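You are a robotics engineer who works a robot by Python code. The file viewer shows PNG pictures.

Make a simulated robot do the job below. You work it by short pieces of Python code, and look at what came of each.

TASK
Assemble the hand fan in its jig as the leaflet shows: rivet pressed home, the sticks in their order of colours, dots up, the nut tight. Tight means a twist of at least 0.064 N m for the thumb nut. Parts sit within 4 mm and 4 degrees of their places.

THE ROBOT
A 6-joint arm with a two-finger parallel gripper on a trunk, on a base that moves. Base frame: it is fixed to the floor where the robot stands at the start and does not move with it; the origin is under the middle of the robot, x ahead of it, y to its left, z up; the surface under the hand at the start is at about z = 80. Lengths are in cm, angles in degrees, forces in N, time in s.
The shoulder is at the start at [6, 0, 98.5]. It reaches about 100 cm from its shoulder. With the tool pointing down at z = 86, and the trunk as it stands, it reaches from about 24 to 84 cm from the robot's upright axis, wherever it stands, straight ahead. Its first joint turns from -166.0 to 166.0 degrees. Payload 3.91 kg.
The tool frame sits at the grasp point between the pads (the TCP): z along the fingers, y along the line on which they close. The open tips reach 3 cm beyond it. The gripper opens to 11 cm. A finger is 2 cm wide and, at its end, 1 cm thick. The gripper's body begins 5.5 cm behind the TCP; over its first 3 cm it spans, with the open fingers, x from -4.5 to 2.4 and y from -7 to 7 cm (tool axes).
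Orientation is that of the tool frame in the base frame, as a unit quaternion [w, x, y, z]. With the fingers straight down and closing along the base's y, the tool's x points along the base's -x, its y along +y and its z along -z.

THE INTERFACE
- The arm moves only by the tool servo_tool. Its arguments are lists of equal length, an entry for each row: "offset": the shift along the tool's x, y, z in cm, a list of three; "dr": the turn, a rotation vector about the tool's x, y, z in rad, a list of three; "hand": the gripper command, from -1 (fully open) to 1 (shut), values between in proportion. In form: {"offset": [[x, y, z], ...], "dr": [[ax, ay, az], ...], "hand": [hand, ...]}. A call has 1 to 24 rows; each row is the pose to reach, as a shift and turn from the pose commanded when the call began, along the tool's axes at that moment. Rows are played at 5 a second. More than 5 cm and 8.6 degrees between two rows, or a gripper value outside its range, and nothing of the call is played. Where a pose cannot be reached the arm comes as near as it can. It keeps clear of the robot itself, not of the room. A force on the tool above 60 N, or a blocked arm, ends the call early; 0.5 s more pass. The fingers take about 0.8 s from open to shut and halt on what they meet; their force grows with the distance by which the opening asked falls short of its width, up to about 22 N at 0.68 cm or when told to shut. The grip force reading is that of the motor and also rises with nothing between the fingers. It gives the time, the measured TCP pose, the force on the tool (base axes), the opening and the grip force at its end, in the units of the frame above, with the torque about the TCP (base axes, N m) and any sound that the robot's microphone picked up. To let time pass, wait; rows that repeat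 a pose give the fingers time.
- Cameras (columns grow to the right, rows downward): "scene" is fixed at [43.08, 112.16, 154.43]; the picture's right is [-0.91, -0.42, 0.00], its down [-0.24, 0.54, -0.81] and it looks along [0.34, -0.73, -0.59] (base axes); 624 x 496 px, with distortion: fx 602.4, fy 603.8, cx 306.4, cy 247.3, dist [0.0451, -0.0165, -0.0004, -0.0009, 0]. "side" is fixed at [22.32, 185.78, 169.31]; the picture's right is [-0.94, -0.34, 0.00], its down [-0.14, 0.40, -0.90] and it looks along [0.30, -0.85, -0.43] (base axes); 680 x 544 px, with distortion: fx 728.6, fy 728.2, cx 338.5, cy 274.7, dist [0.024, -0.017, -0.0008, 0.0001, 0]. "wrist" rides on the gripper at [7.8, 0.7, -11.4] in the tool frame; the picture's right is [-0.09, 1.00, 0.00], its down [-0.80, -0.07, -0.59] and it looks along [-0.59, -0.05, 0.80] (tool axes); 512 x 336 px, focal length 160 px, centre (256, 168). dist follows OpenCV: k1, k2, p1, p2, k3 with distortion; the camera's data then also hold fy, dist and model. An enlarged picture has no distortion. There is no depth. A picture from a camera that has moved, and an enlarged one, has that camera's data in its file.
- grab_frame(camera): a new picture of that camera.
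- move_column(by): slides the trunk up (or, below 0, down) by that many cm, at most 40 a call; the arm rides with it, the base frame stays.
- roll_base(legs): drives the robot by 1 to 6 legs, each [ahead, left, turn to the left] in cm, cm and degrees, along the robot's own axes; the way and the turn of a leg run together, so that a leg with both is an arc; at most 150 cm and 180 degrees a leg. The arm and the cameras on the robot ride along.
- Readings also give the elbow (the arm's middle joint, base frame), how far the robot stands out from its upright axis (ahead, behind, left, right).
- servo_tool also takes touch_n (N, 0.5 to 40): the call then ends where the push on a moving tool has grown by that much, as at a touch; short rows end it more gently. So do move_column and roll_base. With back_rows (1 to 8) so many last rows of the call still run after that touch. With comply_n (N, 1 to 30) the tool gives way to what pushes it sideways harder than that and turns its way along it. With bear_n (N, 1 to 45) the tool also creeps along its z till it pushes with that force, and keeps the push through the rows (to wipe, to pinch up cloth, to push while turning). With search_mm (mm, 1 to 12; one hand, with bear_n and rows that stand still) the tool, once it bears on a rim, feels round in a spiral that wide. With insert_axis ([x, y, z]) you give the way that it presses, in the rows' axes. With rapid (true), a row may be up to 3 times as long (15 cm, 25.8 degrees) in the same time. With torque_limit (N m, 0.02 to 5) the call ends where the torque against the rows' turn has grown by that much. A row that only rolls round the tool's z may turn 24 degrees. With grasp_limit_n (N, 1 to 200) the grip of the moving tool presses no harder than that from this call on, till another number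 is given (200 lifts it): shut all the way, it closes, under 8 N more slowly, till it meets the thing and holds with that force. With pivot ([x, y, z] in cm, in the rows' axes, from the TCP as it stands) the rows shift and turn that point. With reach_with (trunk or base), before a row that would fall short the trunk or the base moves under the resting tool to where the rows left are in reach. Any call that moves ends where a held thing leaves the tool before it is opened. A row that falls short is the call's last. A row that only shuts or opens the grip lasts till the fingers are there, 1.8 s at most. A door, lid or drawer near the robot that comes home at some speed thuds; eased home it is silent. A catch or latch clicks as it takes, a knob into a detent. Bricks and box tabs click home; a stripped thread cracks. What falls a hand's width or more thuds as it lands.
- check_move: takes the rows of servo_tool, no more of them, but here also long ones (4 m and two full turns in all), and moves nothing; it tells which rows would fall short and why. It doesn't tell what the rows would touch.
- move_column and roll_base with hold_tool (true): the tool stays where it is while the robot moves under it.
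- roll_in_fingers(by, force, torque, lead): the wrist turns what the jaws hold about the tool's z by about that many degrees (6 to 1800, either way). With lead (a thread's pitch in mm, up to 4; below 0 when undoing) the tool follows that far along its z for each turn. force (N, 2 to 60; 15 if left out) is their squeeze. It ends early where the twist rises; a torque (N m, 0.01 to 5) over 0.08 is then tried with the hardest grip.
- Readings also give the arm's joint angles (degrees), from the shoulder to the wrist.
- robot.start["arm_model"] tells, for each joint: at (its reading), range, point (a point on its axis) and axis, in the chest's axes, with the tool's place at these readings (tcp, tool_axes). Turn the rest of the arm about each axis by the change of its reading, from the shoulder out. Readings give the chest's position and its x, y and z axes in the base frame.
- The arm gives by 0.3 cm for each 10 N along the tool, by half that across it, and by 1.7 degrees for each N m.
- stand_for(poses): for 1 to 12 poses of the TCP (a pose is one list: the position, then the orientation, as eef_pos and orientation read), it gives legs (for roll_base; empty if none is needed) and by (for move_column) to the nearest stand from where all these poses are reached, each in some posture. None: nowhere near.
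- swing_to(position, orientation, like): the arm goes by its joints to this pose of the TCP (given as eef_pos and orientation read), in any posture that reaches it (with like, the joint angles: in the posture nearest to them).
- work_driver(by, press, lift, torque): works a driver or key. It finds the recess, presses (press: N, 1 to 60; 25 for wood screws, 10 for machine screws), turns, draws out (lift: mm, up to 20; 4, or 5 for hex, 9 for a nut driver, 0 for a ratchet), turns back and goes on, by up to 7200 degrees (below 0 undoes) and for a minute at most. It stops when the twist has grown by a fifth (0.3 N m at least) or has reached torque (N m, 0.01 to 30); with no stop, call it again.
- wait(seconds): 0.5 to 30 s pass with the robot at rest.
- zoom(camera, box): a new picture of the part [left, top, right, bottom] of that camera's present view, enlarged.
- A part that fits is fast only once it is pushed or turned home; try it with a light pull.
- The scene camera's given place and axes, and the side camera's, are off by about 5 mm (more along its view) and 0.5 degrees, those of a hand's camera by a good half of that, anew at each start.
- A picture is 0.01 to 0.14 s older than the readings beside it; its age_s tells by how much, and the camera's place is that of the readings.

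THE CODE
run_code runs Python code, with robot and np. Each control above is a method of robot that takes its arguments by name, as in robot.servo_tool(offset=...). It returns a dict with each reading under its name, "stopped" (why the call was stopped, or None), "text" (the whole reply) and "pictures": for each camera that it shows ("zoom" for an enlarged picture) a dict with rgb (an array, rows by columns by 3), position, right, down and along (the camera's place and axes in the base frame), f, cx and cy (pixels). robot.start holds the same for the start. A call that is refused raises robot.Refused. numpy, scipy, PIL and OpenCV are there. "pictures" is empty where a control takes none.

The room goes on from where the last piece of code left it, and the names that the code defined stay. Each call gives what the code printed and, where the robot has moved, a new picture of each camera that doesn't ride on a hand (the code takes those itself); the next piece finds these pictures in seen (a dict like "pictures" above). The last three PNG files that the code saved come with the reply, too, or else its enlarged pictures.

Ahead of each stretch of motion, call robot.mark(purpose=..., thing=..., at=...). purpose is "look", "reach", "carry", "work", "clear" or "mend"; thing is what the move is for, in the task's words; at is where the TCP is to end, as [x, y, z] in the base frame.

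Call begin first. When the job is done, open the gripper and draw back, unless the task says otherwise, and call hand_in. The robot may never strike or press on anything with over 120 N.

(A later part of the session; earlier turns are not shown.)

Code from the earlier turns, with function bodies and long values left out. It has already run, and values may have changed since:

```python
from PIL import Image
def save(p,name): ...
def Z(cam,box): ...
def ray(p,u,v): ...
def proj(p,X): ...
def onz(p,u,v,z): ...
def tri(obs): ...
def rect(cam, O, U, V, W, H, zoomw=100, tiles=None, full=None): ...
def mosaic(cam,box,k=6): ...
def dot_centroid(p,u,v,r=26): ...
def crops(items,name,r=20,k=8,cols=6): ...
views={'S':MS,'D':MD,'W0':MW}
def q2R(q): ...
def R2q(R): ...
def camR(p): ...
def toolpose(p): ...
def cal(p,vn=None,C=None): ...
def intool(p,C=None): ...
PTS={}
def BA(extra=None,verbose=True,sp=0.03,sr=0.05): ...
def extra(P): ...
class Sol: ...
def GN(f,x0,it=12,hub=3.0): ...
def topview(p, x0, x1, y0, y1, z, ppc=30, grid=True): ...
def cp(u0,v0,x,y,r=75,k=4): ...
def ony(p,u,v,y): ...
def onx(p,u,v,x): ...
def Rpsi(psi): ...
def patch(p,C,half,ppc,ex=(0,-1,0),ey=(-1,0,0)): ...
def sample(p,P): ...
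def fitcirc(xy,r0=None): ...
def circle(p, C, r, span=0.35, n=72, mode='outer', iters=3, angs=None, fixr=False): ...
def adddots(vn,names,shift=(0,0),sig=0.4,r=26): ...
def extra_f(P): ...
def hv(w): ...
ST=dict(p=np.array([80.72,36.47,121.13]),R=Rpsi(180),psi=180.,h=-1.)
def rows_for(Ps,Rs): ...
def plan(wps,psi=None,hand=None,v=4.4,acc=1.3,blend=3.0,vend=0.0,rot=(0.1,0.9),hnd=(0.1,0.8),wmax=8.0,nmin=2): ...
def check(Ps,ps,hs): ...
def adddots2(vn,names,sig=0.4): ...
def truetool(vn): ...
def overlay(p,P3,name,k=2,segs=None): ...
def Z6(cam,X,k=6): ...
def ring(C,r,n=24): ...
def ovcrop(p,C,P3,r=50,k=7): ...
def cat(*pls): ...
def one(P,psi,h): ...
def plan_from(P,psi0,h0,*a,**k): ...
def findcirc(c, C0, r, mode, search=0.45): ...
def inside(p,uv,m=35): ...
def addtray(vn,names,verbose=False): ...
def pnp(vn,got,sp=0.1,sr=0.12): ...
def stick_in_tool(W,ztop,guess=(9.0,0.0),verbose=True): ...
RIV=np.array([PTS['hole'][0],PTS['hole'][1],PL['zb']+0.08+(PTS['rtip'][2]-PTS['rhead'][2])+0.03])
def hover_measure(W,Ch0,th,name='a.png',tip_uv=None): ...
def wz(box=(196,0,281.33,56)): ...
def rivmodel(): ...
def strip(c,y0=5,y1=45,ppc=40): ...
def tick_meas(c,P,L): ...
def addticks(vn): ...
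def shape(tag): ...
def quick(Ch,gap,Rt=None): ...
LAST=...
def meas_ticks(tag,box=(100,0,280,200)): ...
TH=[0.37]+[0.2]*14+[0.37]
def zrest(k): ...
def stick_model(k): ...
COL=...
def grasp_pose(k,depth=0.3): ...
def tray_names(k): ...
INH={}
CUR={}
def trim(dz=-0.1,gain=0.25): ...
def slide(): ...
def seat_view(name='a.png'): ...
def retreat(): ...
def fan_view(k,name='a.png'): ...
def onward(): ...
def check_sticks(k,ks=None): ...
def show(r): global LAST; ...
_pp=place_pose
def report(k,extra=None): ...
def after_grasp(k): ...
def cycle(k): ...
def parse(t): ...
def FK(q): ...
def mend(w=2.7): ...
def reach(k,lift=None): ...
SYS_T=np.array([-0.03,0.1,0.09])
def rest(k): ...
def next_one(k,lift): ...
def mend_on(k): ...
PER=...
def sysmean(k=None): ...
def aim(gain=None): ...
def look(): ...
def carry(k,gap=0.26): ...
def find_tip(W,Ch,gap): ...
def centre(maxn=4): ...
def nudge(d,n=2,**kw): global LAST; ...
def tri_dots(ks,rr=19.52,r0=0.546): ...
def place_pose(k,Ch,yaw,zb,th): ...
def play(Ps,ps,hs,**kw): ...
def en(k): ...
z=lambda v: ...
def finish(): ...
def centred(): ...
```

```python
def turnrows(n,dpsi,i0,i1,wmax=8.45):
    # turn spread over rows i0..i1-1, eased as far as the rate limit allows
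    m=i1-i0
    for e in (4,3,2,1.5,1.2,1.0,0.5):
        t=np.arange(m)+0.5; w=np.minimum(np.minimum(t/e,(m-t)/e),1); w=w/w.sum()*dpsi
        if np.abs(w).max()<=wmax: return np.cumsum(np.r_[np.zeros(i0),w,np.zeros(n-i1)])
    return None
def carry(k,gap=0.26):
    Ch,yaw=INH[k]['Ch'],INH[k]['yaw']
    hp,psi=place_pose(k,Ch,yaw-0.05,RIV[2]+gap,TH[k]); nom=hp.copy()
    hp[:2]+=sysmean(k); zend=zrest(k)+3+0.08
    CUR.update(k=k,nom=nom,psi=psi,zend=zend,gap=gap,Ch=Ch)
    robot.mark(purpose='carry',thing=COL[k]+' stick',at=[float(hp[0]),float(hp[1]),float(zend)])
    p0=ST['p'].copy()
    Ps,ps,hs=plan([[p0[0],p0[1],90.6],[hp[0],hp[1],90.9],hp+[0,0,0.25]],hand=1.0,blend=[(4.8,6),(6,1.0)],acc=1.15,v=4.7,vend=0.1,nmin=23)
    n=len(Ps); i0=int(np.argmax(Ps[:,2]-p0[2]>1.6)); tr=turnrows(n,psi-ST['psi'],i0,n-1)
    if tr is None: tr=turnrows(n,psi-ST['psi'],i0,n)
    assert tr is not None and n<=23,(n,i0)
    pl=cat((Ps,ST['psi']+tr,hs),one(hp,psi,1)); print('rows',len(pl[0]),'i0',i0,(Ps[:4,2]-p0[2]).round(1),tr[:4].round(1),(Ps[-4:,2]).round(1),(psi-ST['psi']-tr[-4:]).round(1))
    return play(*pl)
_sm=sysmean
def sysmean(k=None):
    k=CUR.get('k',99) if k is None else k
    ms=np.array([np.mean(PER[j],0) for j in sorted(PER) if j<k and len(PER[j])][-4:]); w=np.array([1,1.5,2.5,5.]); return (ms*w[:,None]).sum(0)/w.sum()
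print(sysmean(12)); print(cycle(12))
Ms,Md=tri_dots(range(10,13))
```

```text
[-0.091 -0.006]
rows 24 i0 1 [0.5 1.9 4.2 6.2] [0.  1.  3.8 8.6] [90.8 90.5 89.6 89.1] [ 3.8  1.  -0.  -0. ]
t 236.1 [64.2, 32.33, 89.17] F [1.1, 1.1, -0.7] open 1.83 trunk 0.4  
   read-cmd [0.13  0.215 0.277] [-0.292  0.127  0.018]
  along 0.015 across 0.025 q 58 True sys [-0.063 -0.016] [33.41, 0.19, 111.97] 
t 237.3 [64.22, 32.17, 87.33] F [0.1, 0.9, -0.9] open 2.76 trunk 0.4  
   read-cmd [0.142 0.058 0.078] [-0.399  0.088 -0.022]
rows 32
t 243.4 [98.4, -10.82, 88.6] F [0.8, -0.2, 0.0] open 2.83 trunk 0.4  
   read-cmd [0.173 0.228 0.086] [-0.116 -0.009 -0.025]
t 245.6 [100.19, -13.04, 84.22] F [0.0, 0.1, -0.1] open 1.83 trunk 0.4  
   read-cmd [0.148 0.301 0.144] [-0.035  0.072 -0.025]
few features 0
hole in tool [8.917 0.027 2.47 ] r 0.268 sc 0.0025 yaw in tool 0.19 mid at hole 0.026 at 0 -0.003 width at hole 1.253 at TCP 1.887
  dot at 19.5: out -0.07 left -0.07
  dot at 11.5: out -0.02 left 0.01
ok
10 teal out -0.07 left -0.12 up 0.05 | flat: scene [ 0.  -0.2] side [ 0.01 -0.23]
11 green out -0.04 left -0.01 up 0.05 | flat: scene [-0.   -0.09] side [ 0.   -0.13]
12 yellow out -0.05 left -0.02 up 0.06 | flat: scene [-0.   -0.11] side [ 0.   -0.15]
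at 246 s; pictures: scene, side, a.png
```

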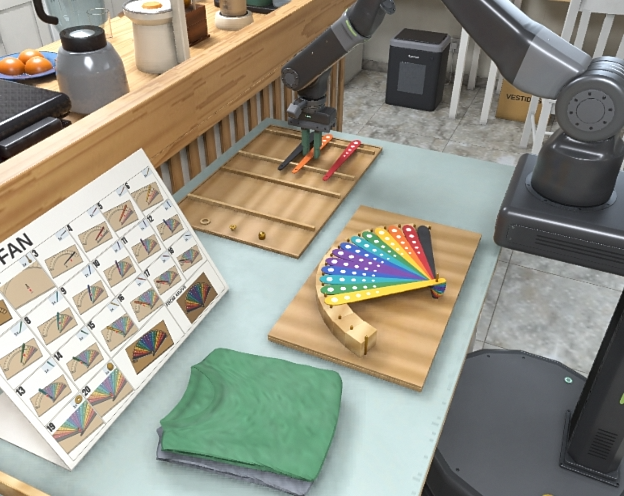

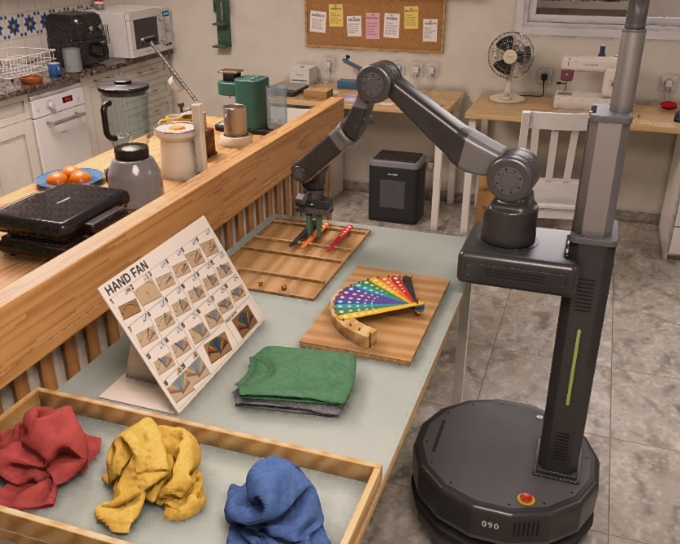

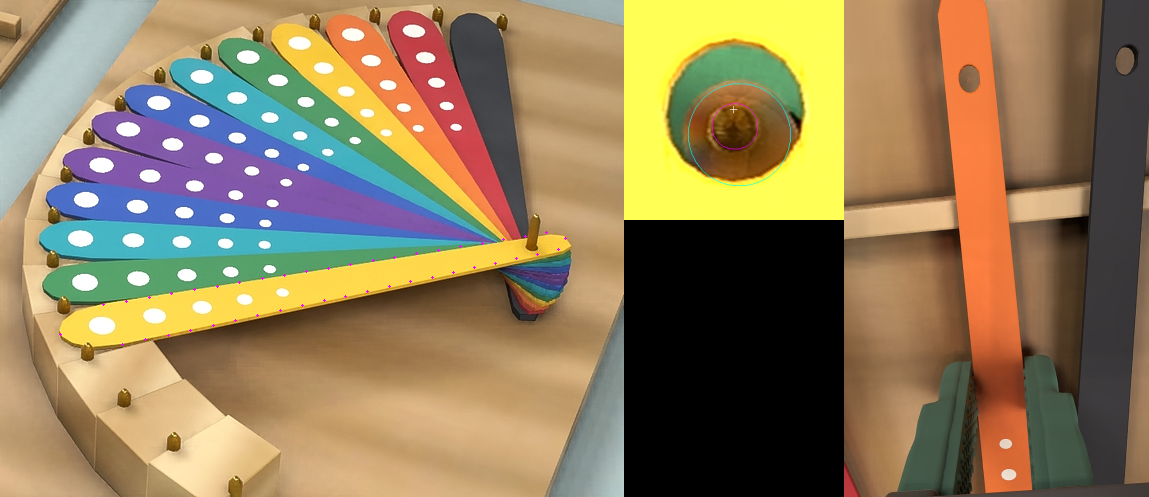

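```python
def finish():
    k=CUR['k']; a_=aim(0.15); p0=ST['p'].copy()
    assert np.linalg.norm(a_-p0[:2])<0.12
    a_=(a_+p0[:2])/2; ztop=CUR['nom'][2]; z1=max(CUR['zend']+0.05,ztop-{13:0.9,14:0.75,15:0.65}[k])
    zs=[0.42*p0[2]+0.58*z1,z1,z1,z1+0.7,z1+1.8,z1+2.3]
    Ps=np.array([[a_[0],a_[1],z] for z in zs])
    r=play(Ps,np.full(6,ST['psi']),np.array([1,hv(2.35)]+[hv(2.9)]*4))
    return not r['stopped'] and 'heard' not in r['text']
def reach(k,lift=None):
    G=grasp_pose(k,depth=0.28)-SYS_T-[0.03,0.03,0.02]; p0=ST['p'].copy()
    robot.mark(purpose='reach',thing=COL[k]+' stick',at=G.tolist())
    wp=[[G[0],G[1],89.6],G+[0,0,0.9]]; bl=[(7,2.6)]
    if p0[2]<90: wp=[[p0[0],p0[1],90.8]]+wp; bl=[(0.8,5)]+bl
    Ps,ps,hs=plan(wp,hand=hv(2.9),blend=bl,acc=1.3,v=4.7,vend=0.35,nmin=20); n=len(Ps)
    tr=turnrows(n,89.95-ST['psi'],0 if p0[2]>=90 else 1,n-1); assert tr is not None and n==20,n
    pl=cat((Ps,ST['psi']+tr,hs),(np.array([G+[0,0,d] for d in (0.35,0.05,0,0)]),np.full(4,89.95),np.array([hv(2.9)]*3+[1.0])))
    print('rows',len(pl[0]),(Ps[-5:]-G).round(1).tolist(),(89.95-ST['psi']-tr[-5:]).round(1))
    return play(*pl)
print(sysmean(13)); print(cycle(13))
Ms,Md=tri_dots(range(11,14))
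```

```text
[-0.077 -0.012]
rows 24 i0 1 [0.4 1.7 3.8 5.9] [0.  1.  4.1 9.2] [90.7 90.4 89.6 89.2] [4.1 1.  0.  0. ]
t 251.6 [62.9, 33.09, 89.01] F [0.4, -0.6, 0.9] open 1.83 trunk 0.4  
   read-cmd [-0.043  0.12   0.109] [-0.02   0.107 -0.11 ]
  along 0.048 across 0.164 q 44 True sys [ 0.079 -0.082] [33.31, 0.19, 112.04] 
 nudge [ 0.092 -0.041 -0.08 ]  
  along 0.014 across 0.065 q 45 True sys [ 0.073 -0.084] [33.32, 0.19, 112.04] 
t 254.3 [63.19, 33.09, 90.37] F [-0.4, 0.0, -0.3] open 2.92 trunk 0.4  
   read-cmd [0.144 0.167 0.069] [-0.172  0.163 -0.11 ]
rows 24 [[-2.2, 3.5, 5.5], [-0.7, 1.1, 4.7], [-0.0, 0.0, 3.0], [0.0, 0.0, 1.6], [0.0, 0.0, 0.9]] [-16.4  -8.2  -2.1   0.    0. ]
t 260.4 [92.11, -13.23, 84.27] F [0.7, 0.6, 0.2] open 1.85 trunk 0.4  
   read-cmd [0.097 0.135 0.214] [-0.035  0.234 -0.025]
few features 0
hole in tool [9.159 0.046 2.53 ] r 0.277 sc 0.0057 yaw in tool 0.25 mid at hole 0.042 at 0 0.002 width at hole 1.252 at TCP 1.900
  dot at 19.5: out -0.09 left -0.12
  dot at 11.5: out -0.03 left -0.03
ok
11 green out -0.04 left -0.02 up 0.05 | flat: scene [-0.   -0.09] side [ 0.   -0.13]
12 yellow out -0.05 left -0.02 up 0.06 | flat: scene [-0.   -0.11] side [ 0.   -0.15]
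13 orange out -0.06 left -0.07 up 0.06 | flat: scene [ 0.04 -0.15] side [ 0.05 -0.19]
at 260 s; pictures: scene, side, a.png
```

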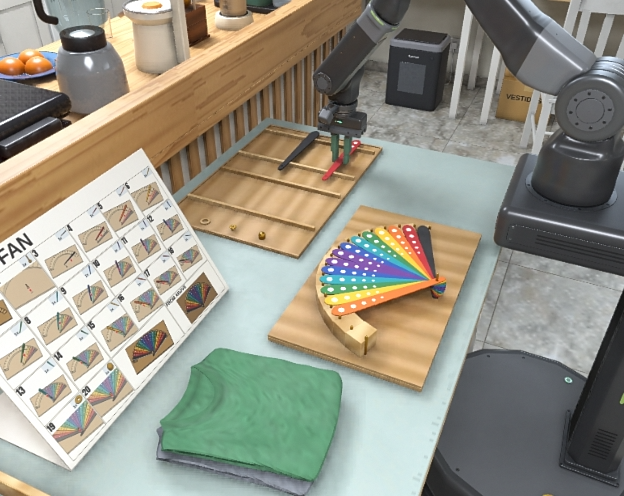

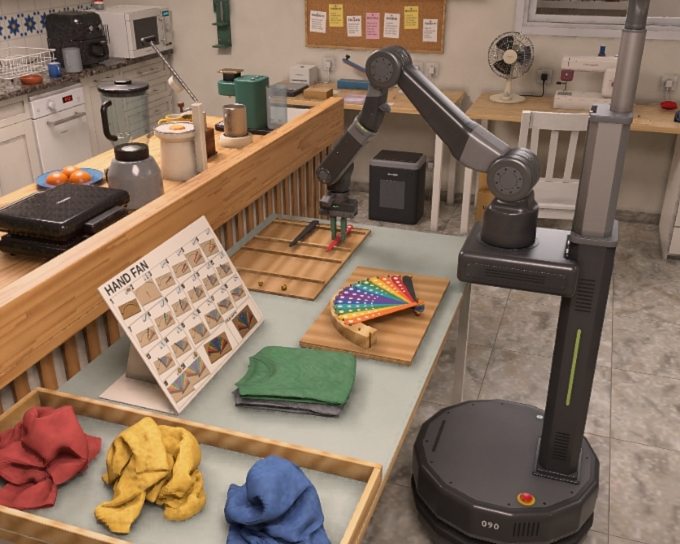

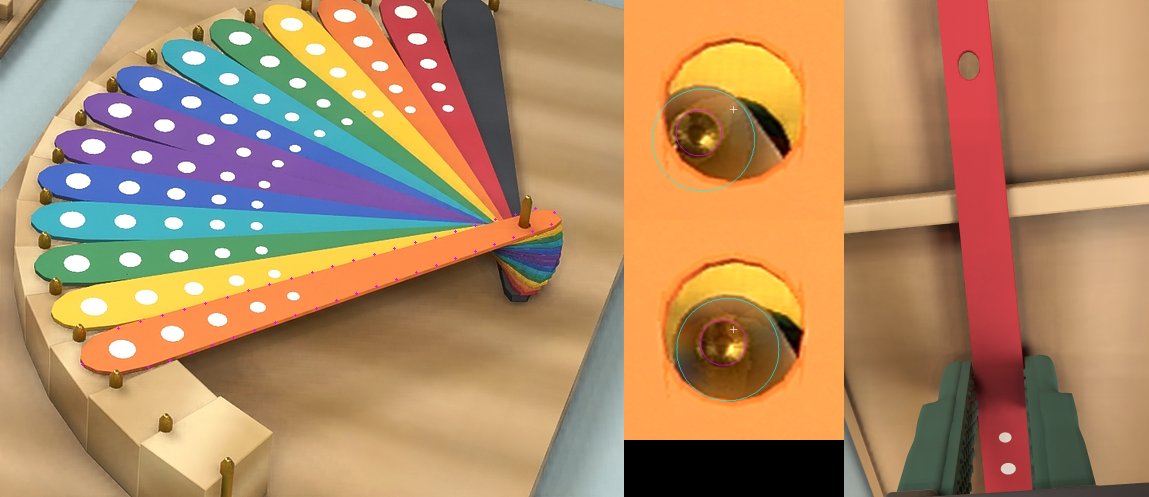

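```python
def sysmean(k=None):
    k=CUR.get('k',99) if k is None else k
    ms=np.array([np.mean(PER[j],0) for j in sorted(PER) if j<k and len(PER[j])][-5:]); w=np.array([1,1,1.2,1.5,2.]); return (ms*w[:,None]).sum(0)/w.sum()
def aim(gain=None):
    k=CUR['k']; s_=np.array(PER[k]); n=len(s_); w=n/(n+0.4); return CUR['nom'][:2]+sysmean(k)*(1-w)+w*s_.mean(0)
print(sysmean(14)); print(cycle(14))
Ms,Md=tri_dots(range(12,15))
```

```text
[-0.026 -0.033]
rows 24 i0 1 [0.4 1.6 3.6 5.7] [ 0.   1.4  5.5 12.4] [90.7 90.4 89.6 89.2] [5.5 1.4 0.  0. ]
t 266.3 [61.93, 34.13, 89.01] F [0.2, 0.3, -0.2] open 1.85 trunk 0.4  
   read-cmd [-0.068  0.154  0.05 ] [0.052 0.015 0.209]
  along -0.001 across -0.006 q 53 True sys [-0.032 -0.031] [33.41, 0.26, 112.0] 
t 268.3 [62.04, 34.15, 90.66] F [-1.5, 0.2, -0.4] open 2.93 trunk 0.4  
   read-cmd [0.044 0.173 0.15 ] [-0.104  0.059  0.208]
rows 24 [[-3.5, 3.9, 5.6], [-1.2, 1.4, 5.0], [-0.0, 0.0, 3.3], [0.0, 0.0, 1.7], [0.0, 0.0, 0.9]] [-19.6 -11.2  -2.8   0.    0. ]
t 274.1 [104.26, -13.21, 84.15] F [0.5, -0.2, 0.5] open 1.83 trunk 0.4  
   read-cmd [0.247 0.159 0.094] [-0.116  0.153 -0.025]
few features 0
hole in tool [9.07  0.045 2.301] r 0.264 sc 0.0140 yaw in tool 0.28 mid at hole 0.042 at 0 -0.003 width at hole 1.266 at TCP 1.901
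  dot at 19.5: out -0.10 left -0.08
  dot at 11.5: out -0.02 left -0.01
ok
12 yellow out -0.05 left -0.02 up 0.06 | flat: scene [-0.   -0.11] side [ 0.   -0.15]
13 orange out -0.06 left -0.07 up 0.06 | flat: scene [ 0.04 -0.15] side [ 0.05 -0.2 ]
14 red out -0.05 left -0.02 up 0.07 | flat: scene [ 0.02 -0.13] side [ 0.03 -0.18]
at 274 s; pictures: scene, side, a.png
```

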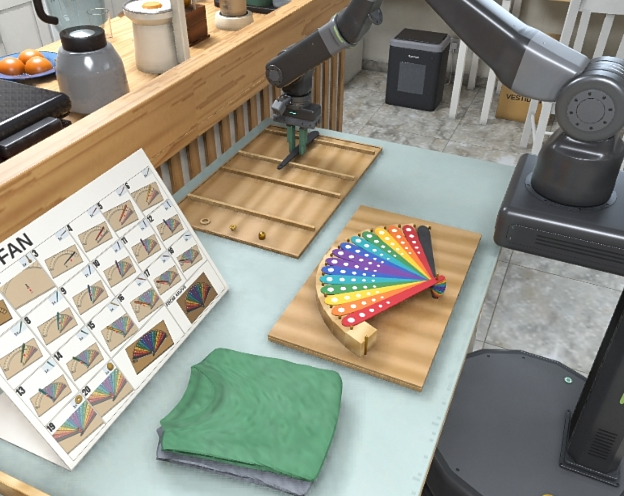

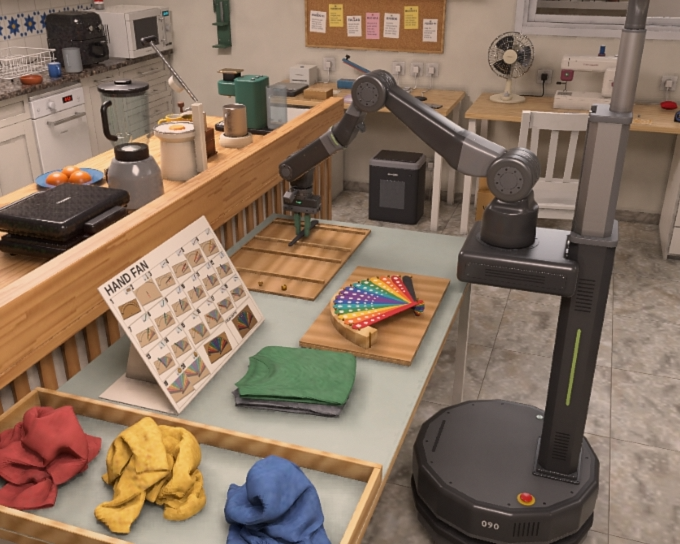

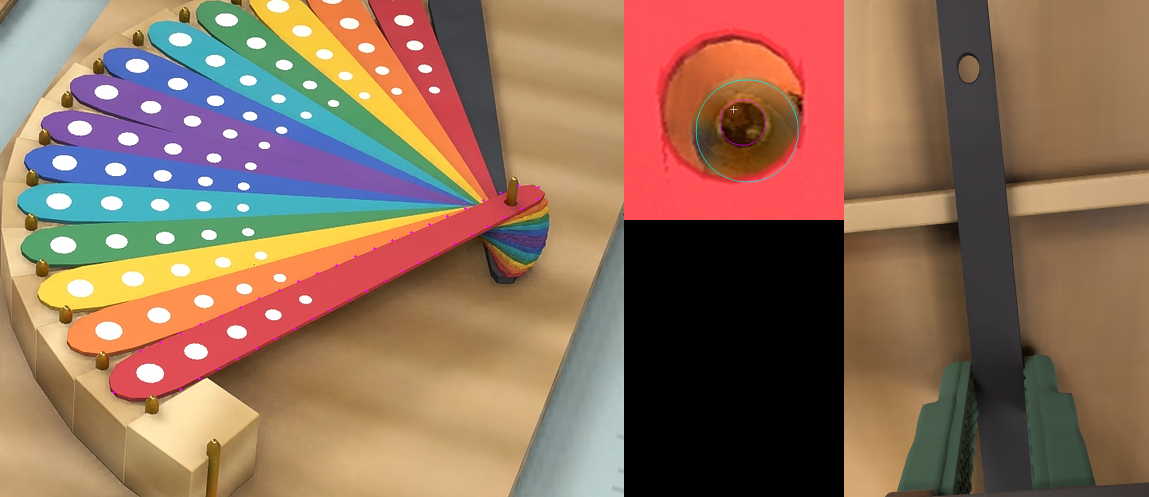

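```python
def place_pose(k,Ch,yaw,zb,th): return _pp(k,Ch,yaw-0.05,zb,th)
print(cycle(15))
Ms,Md=tri_dots(range(1,15)); Image.fromarray(Ms['rgb']).save('b.png')
W=mosaic('wrist',[170,0,350,200],k=5); Image.fromarray(W['rgb']).save('c.png')
```

```text
rows 24 i0 1 [0.5 1.9 4.1 6.1] [ 0.   2.1  8.3 16.6] [90.8 90.4 89.6 89.2] [8.3 2.1 0.  0. ]
t 280.0 [60.84, 34.83, 88.91] F [0.0, -0.2, -0.1] open 1.83 trunk 0.4  
   read-cmd [0.191 0.269 0.009] [-0.084  0.061  0.077]
  along -0.065 across -0.097 q 55 True sys [-0.147 -0.057] [33.33, 0.22, 111.96] 
 nudge [-0.081 -0.017 -0.08 ]  
  along -0.002 across 0.014 q 57 True sys [-0.102 -0.057] [33.33, 0.22, 111.96] 
t 282.1 [60.67, 34.75, 90.62] F [0.3, 0.8, -0.1] open 2.93 trunk 0.4  
   read-cmd [0.1   0.207 0.069] [-0.148  0.156  0.077]
ok
1 fail 'NoneType' object is not subscriptable
2 fail 'NoneType' object is not subscriptable
3 fail 'NoneType' object is not subscriptable
4 green out -0.04 left -0.09 up 0.02 | flat: scene [-0.08 -0.08] side [-0.07 -0.09]
5 teal out -0.08 left -0.06 up 0.03 | flat: scene [-0.09 -0.06] side [-0.09 -0.08]
6 blue out -0.07 left 0.13 up 0.02 | flat: scene [-0.03  0.11] side [-0.03  0.1 ]
7 purple out -0.06 left -0.10 up 0.03 | flat: scene [-0.05 -0.14] side [-0.05 -0.16]
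8 purple out -0.08 left 0.12 up 0.03 | flat: scene [-0.07  0.07] side [-0.07  0.05]
9 blue out -0.07 left -0.04 up 0.04 | flat: scene [-0.03 -0.1 ] side [-0.03 -0.13]
10 teal out -0.08 left -0.12 up 0.04 | flat: scene [-0.   -0.19] side [ 0.   -0.22]
11 green out -0.04 left -0.01 up 0.05 | flat: scene [-0.01 -0.09] side [-0.   -0.12]
12 yellow out -0.06 left -0.02 up 0.06 | flat: scene [-0.   -0.11] side [ 0.   -0.16]
13 orange out -0.06 left -0.07 up 0.06 | flat: scene [ 0.04 -0.16] side [ 0.05 -0.2 ]
14 red out -0.05 left -0.02 up 0.07 | flat: scene [ 0.02 -0.13] side [ 0.03 -0.18]
at 282 s; pictures: scene, side, a.png, b.png, c.png
```

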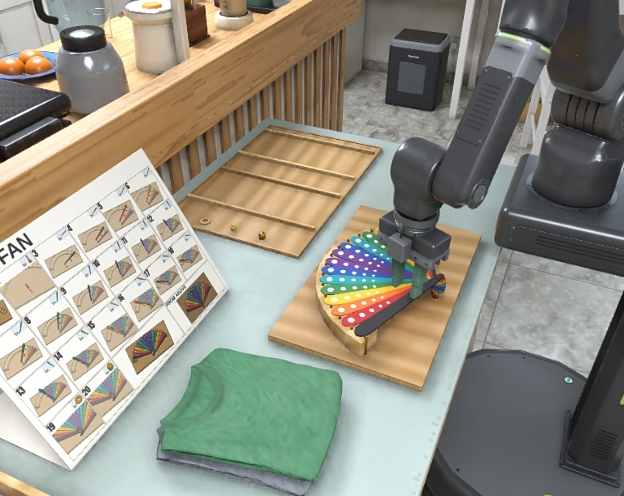

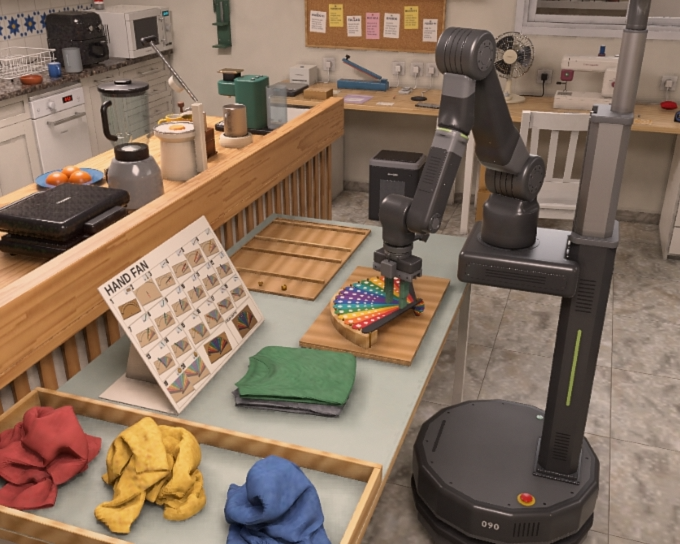

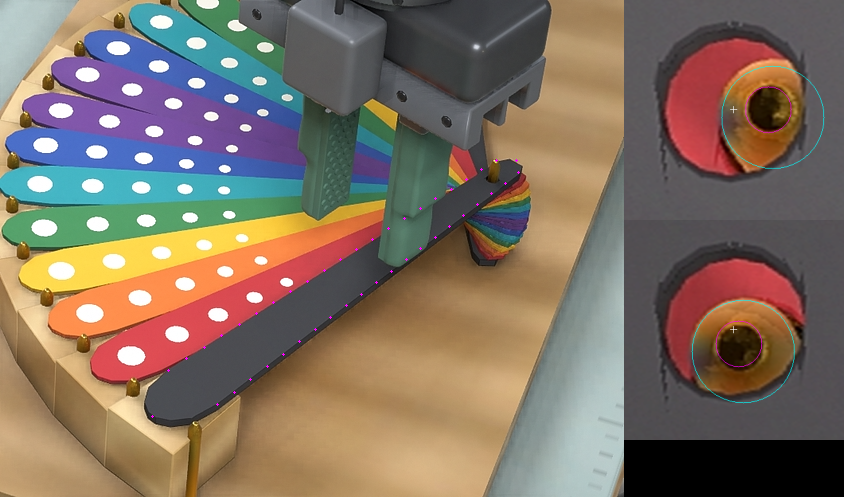

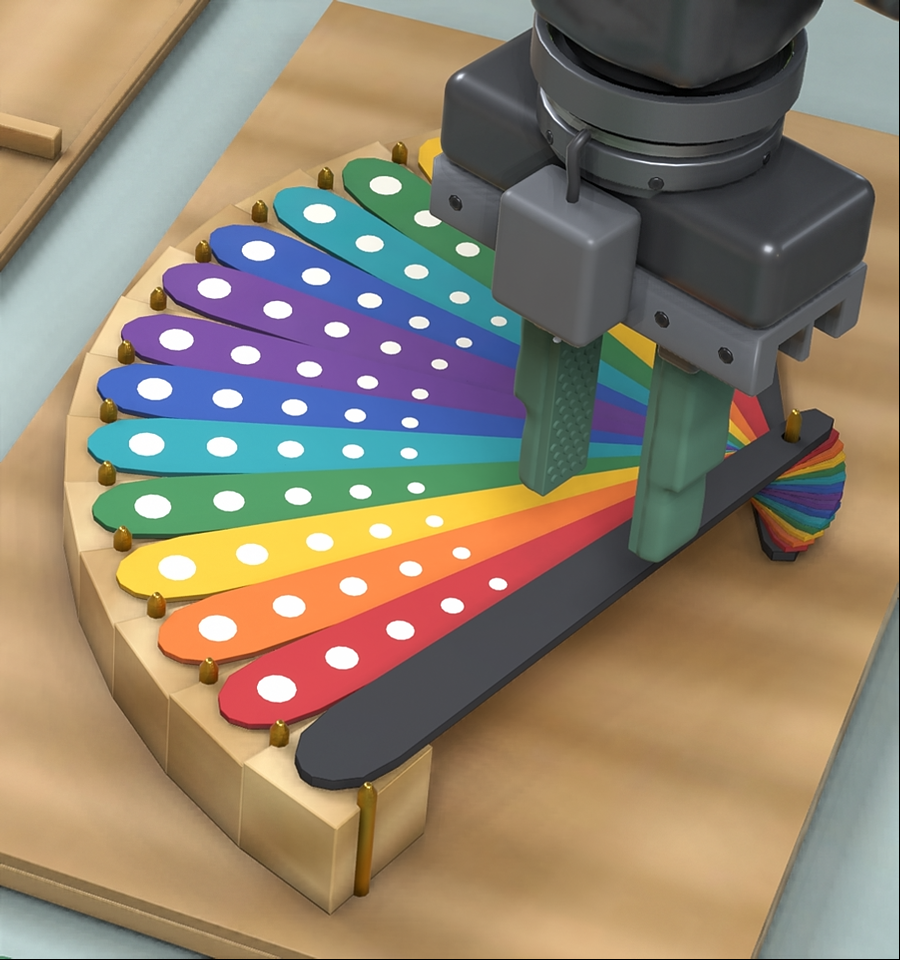

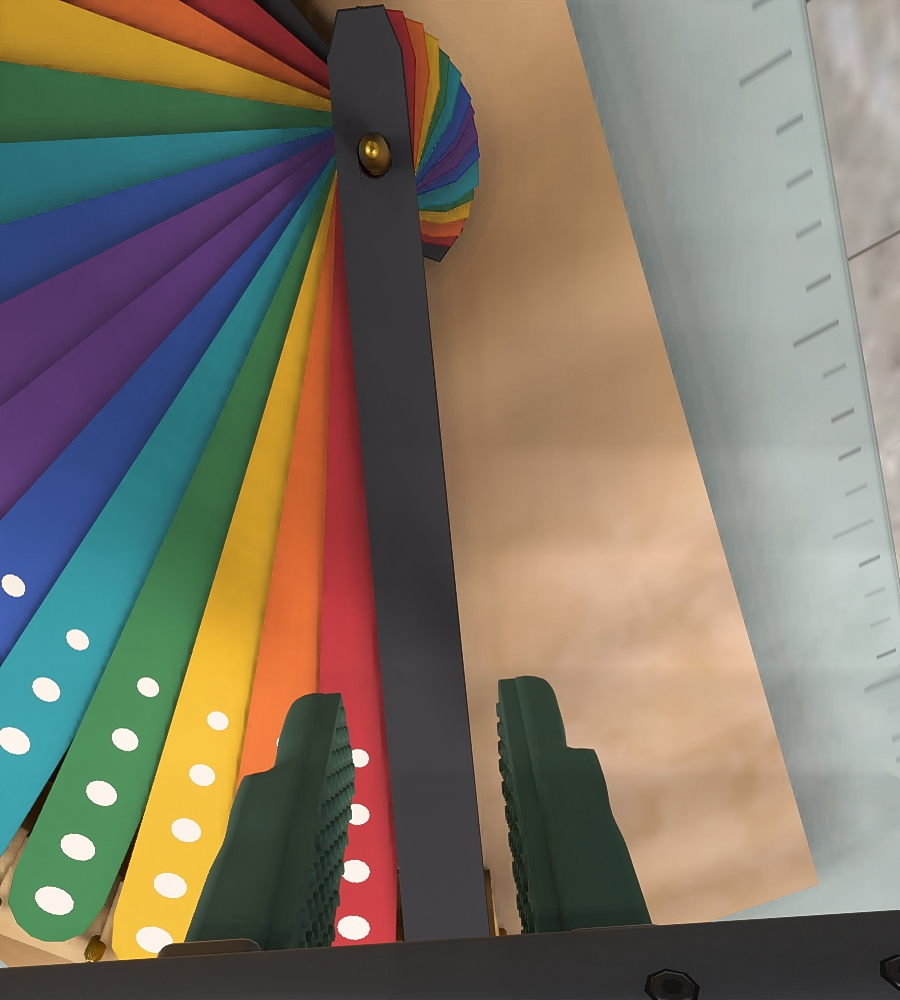

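```python
print(PTS['washer'],PTS['nut'])
ims=[]
for cam in ('scene','side'):
    row=[]
    for nm in ('washer','nut'):
        S=cal(Z6(cam,PTS[nm])); P=np.array(PTS[nm]); 
        pts=ring(P,0.745) if nm=='washer' else np.vstack([ring([P[0],P[1],80.5],0.7),[[P[0],P[1],82.0]]])
        row.append(ovcrop(S,P if nm=='washer' else [P[0],P[1],81.2],pts,r=45,k=6))
    ims.append(np.hstack(row))
Image.fromarray(np.vstack(ims)).save('a.png')
print([ (k,v.get('cam')) for k,v in views.items()])
S=cal(Z6('side',np.array([101,48,88]),k=6)); Image.fromarray(S['rgb']).save('b.png')
```

```text
[101.963  23.152  81.391] [94.875 23.273 81.36 ]
[('S', 'scene'), ('D', 'side'), ('W0', 'wrist'), ('W1', 'wrist'), ('W2', 'wrist'), ('W3', 'wrist'), ('W4', 'wrist'), ('S4', 'scene'), ('W5', 'wrist'), ('W6', 'wrist'), ('W7', 'wrist'), ('W8', 'wrist'), ('W9', 'wrist'), ('W10', 'wrist'), ('W11', 'wrist'), ('W12', 'wrist'), ('W13', 'wrist'), ('W14', 'wrist'), ('W15', 'wrist'), ('W16', 'wrist'), ('W19', 'wrist'), ('W20', 'wrist'), ('T1', 'wrist'), ('G1', 'wrist'), ('G2', 'wrist'), ('G3', 'wrist'), ('G4', 'wrist'), ('G5', 'wrist'), ('G6', 'wrist'), ('G7', 'wrist'), ('G8', 'wrist'), ('G9', 'wrist'), ('G10', 'wrist'), ('G11', 'wrist'), ('G12', 'wrist'), ('G13', 'wrist'), ('G14', 'wrist'), ('G15', 'wrist')]
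at 282 s; pictures: a.png, b.png
```

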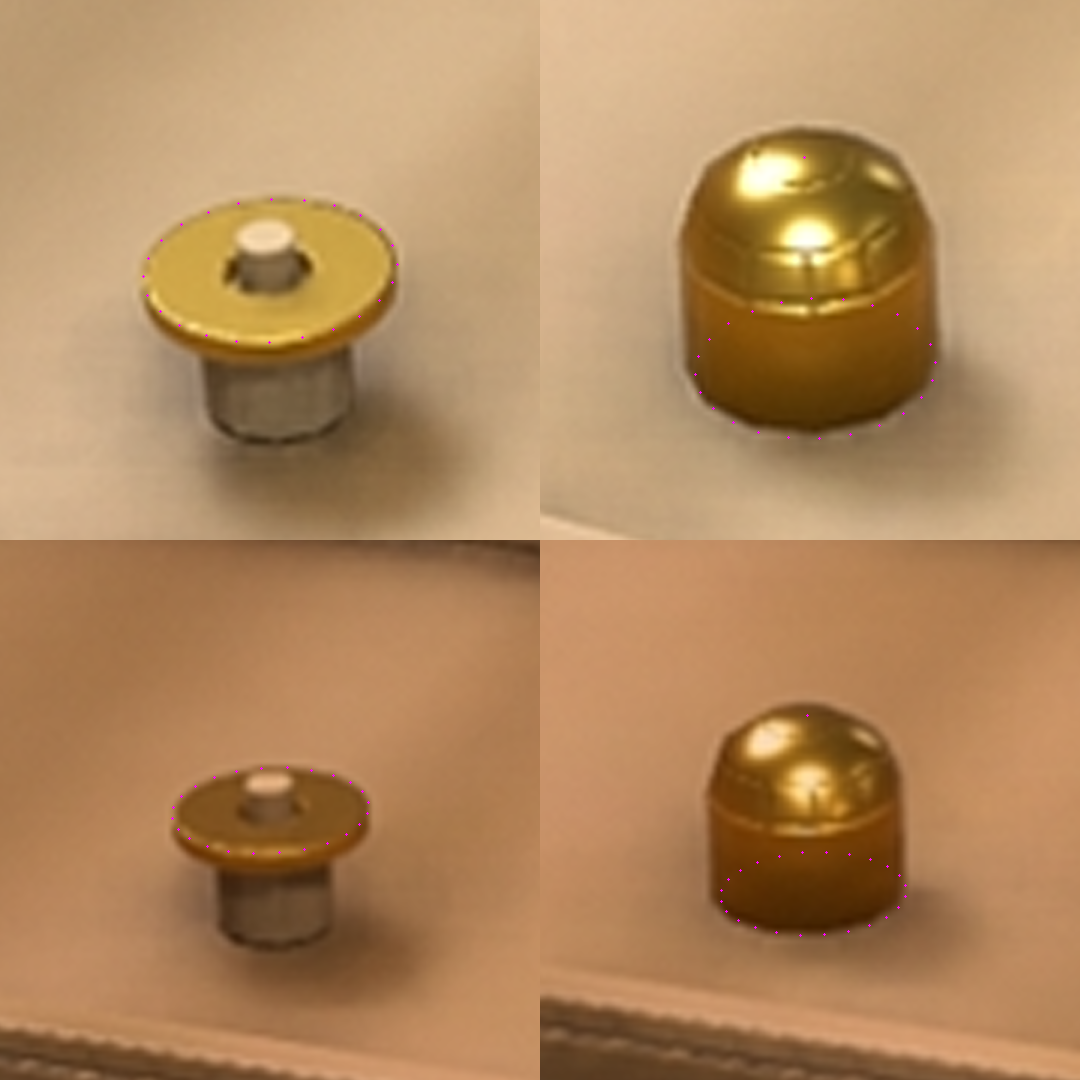

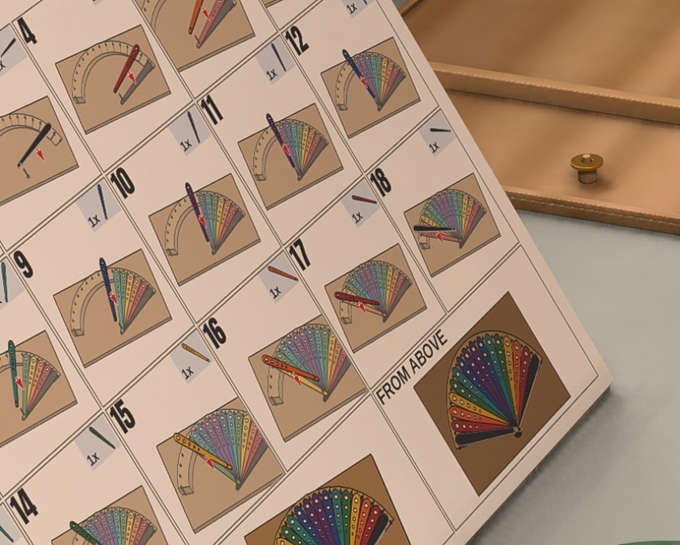

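```python
PSW=283.0
Wc=np.array(PTS['washer']); G=np.array([Wc[0],Wc[1],Wc[2]-0.13-0.27+3])-SYS_T-[0.05,0.02,0.02]
robot.mark(purpose='reach',thing='washer',at=G.tolist())
pl=plan([[G[0],G[1],90.3],G+[0,0,1.0]],psi=PSW,hand=hv(2.7),blend=[(9,4)],rot=(0.05,0.8),acc=1.3,v=4.7,vend=0.2); print(len(pl[0]))
r=play(*pl)
W=mosaic('wrist',[200,90,320,190]); views['Wa']=W; w=intool(W)
t=Rpsi(ST['psi']).T@(Wc-(ST['p']+SYS_T)); print('expected',t)
a=ovcrop(w,t,ring(t,0.745),r=150,k=3)
S=cal(Z6('scene',Wc+[0,0,0.8])); b=ovcrop(S,Wc+[0,0,0.6],ring(Wc,0.745),r=90,k=5)
Image.fromarray(np.hstack([a,b])).save('a.png')
```

```text
14
t 286.1 [101.82, 23.29, 85.12] F [0.1, 0.8, 0.1] open 2.7 trunk 0.4  
   read-cmd [-0.123  0.258  0.239] [-0.098  0.154 -0.163]
expected [-0.008 -0.053  3.58 ]
at 286 s; pictures: scene, side, a.png
```

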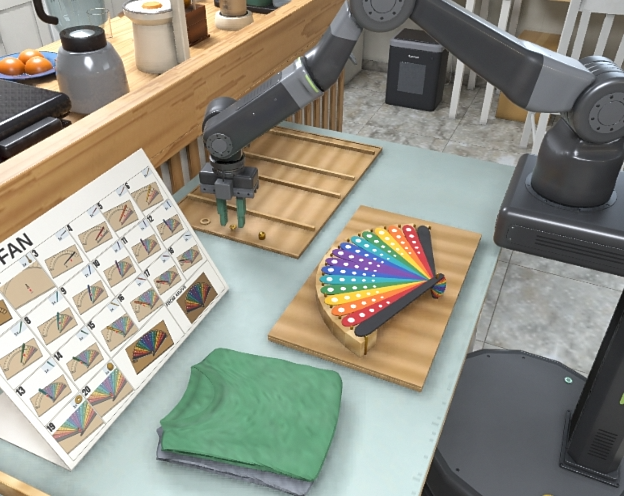

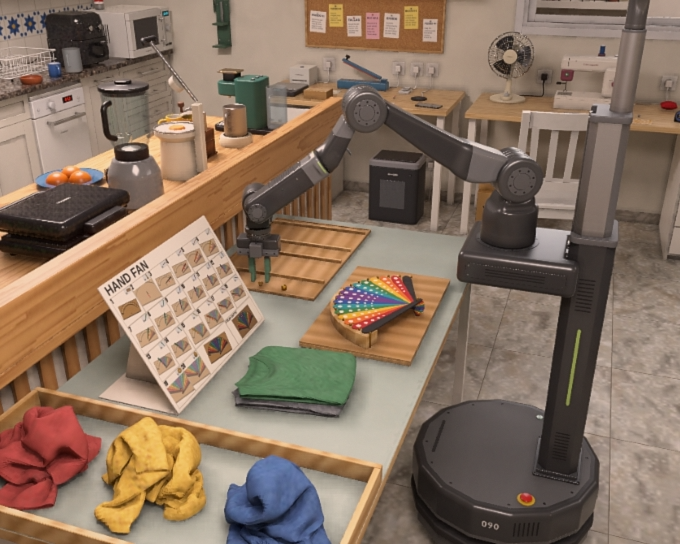

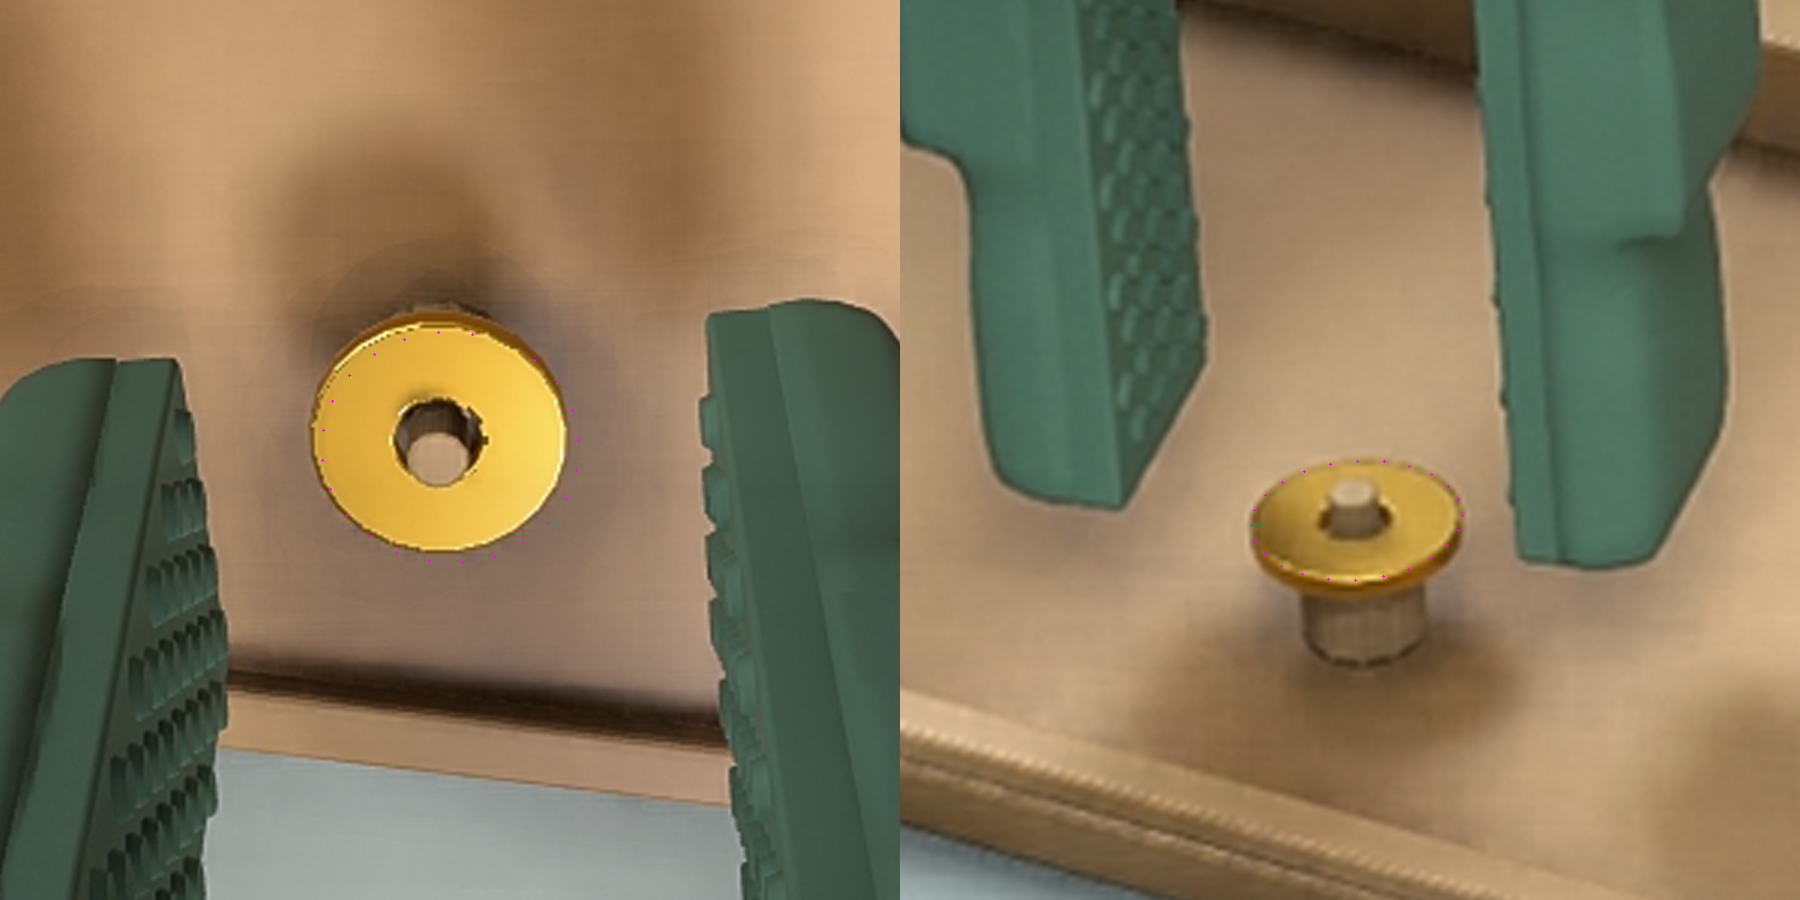

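```python
Wn=mosaic('wrist',[290,90,400,190]); views['Wn']=Wn
Rt=Rpsi(ST['psi']); d=Rt@np.array([0.03,-0.1,0]); G=ST['p']+d+[0,0,-1.06]; p0=ST['p'].copy()
Ps=np.array([[G[0],G[1],p0[2]-0.5],G+[0,0,0.08],G,G])
r=play(Ps,np.full(4,PSW),np.array([hv(2.7),hv(2.4),hv(2.1),1.0]))
print(r['grip_force'],r['ft_torque'])
W=mosaic('wrist',[200,90,320,190]); views['Wb']=W; w=intool(W)
t=np.array([0,0,2.58]); a=ovcrop(w,t,ring(t,0.745),r=120,k=3)
S=cal(Z6('scene',Wc+[0,0,0.8])); b=ovcrop(S,Wc+[0,0,0.6],ring(Wc,0.745),r=72,k=5)
Image.fromarray(np.hstack([a,b])).save('a.png'); Image.fromarray(Wn['rgb']).save('b.png')
```

```text
t 287.7 [102.05, 23.27, 83.97] F [0.5, 0.5, -0.7] open 1.35 trunk 0.4  
   read-cmd [0.003 0.245 0.149] [-0.277  0.296 -0.163]
22.4 [-0.01, 0.0, 0.01]
at 288 s; pictures: scene, side, a.png, b.png
```

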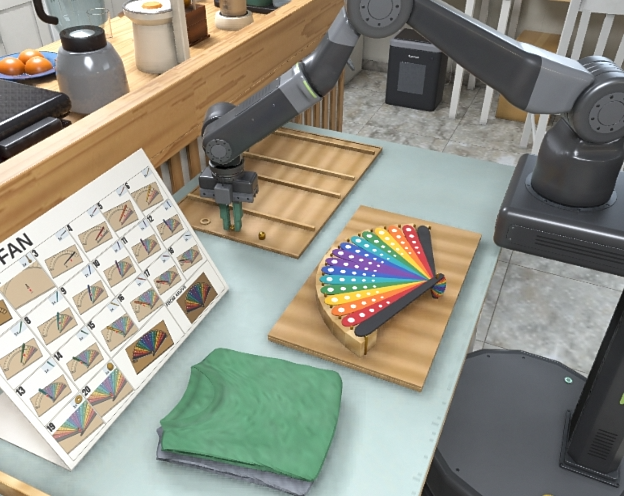

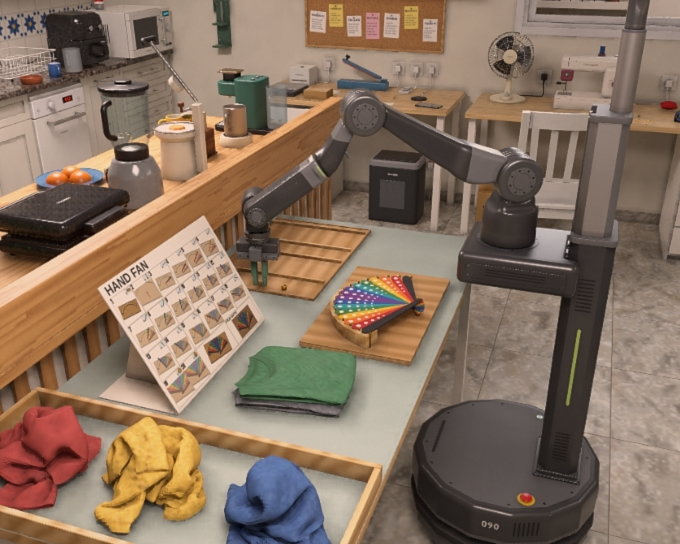

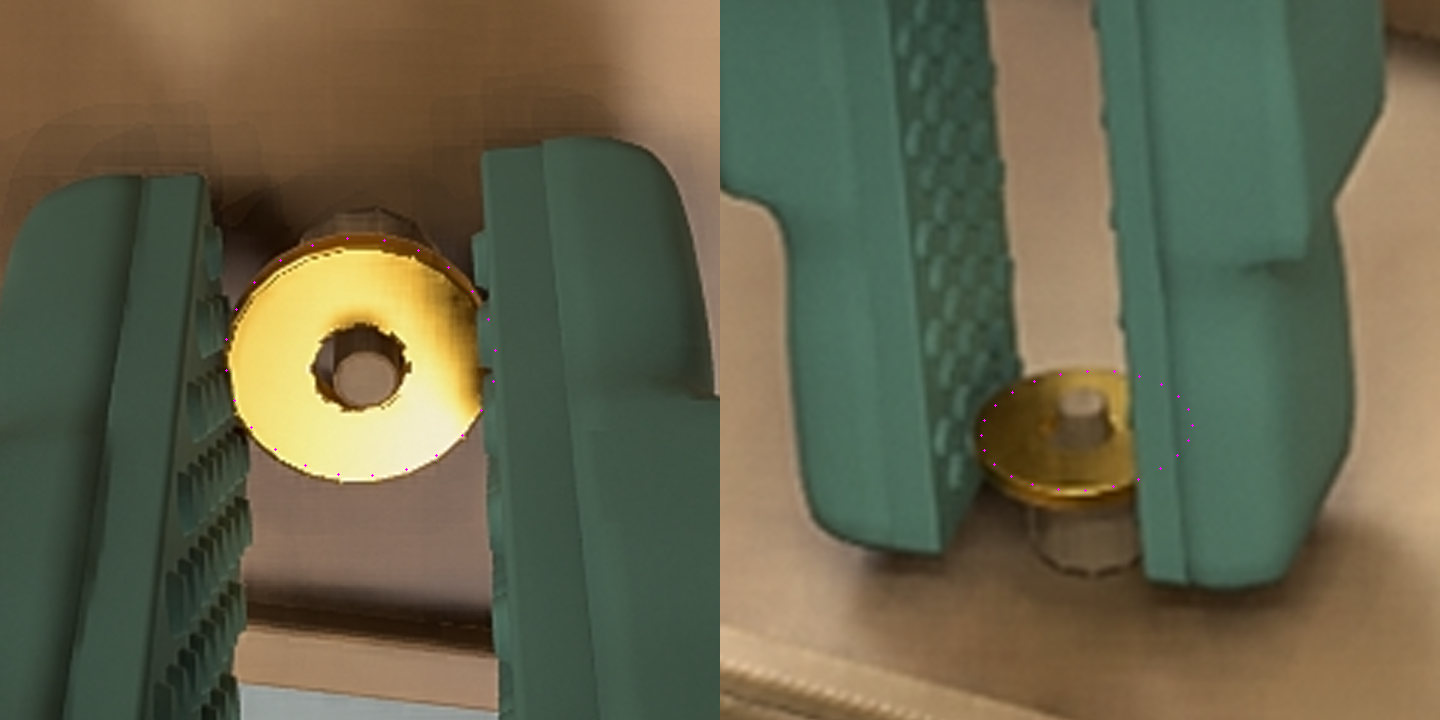

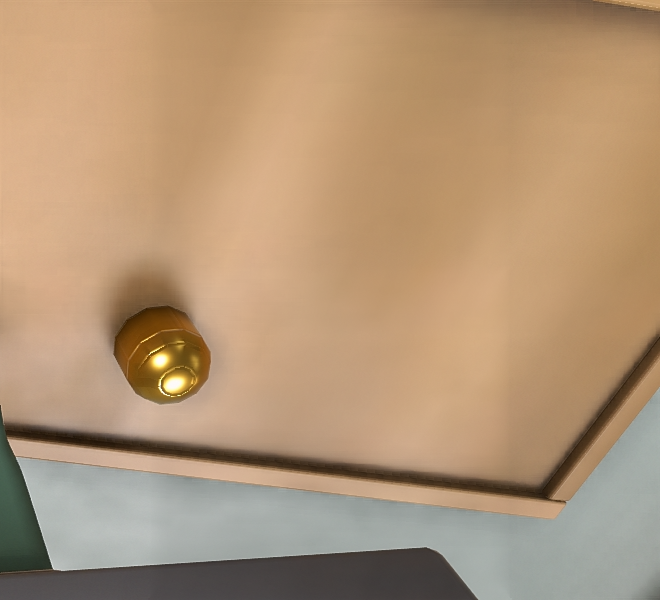

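```python
CW=np.array([-0.03,0.0,2.56]); TW=0.135
hp=RIV-Rpsi(PSW)@np.array([CW[0],CW[1],0])+[-0.03,-0.06,0]; hp[2]=RIV[2]+0.3+CW[2]+TW-0.07
robot.mark(purpose='carry',thing='washer',at=[float(hp[0]),float(hp[1]),float(hp[2]-0.5)])
p0=ST['p'].copy()
pl=plan([[p0[0],p0[1],90.6],[hp[0],hp[1],90.9],hp+[0,0,0.25]],hand=1.0,blend=[(4.8,6),(6,1.0)],acc=1.0,v=4.7,vend=0.1)
pl=cat(pl,one(hp,PSW,1)); print(len(pl[0])); r=play(*pl)
def twoview(t,tag=None,rw=100,rs=60,rad=0.745):
    W=mosaic('wrist',[215,110,300,166]); w=intool(W)
    S=cal(Z6('scene',RIV+[0,0,0.5]))
    a=ovcrop(w,t,ring(t,rad),r=rw,k=4); b=ovcrop(S,RIV+[0,0,0.2],[RIV],r=rw//2,k=8)
    Image.fromarray(np.hstack([a,b])).save('a.png'); return W,S
W,S=twoview(CW)
```

```text
17
t 292.0 [57.18, 26.3, 88.92] F [0.7, -0.1, -0.6] open 1.35 trunk 0.4  
   read-cmd [-0.014  0.177  0.024] [-0.277  0.296 -0.163]
at 292 s; pictures: scene, side, a.png
```

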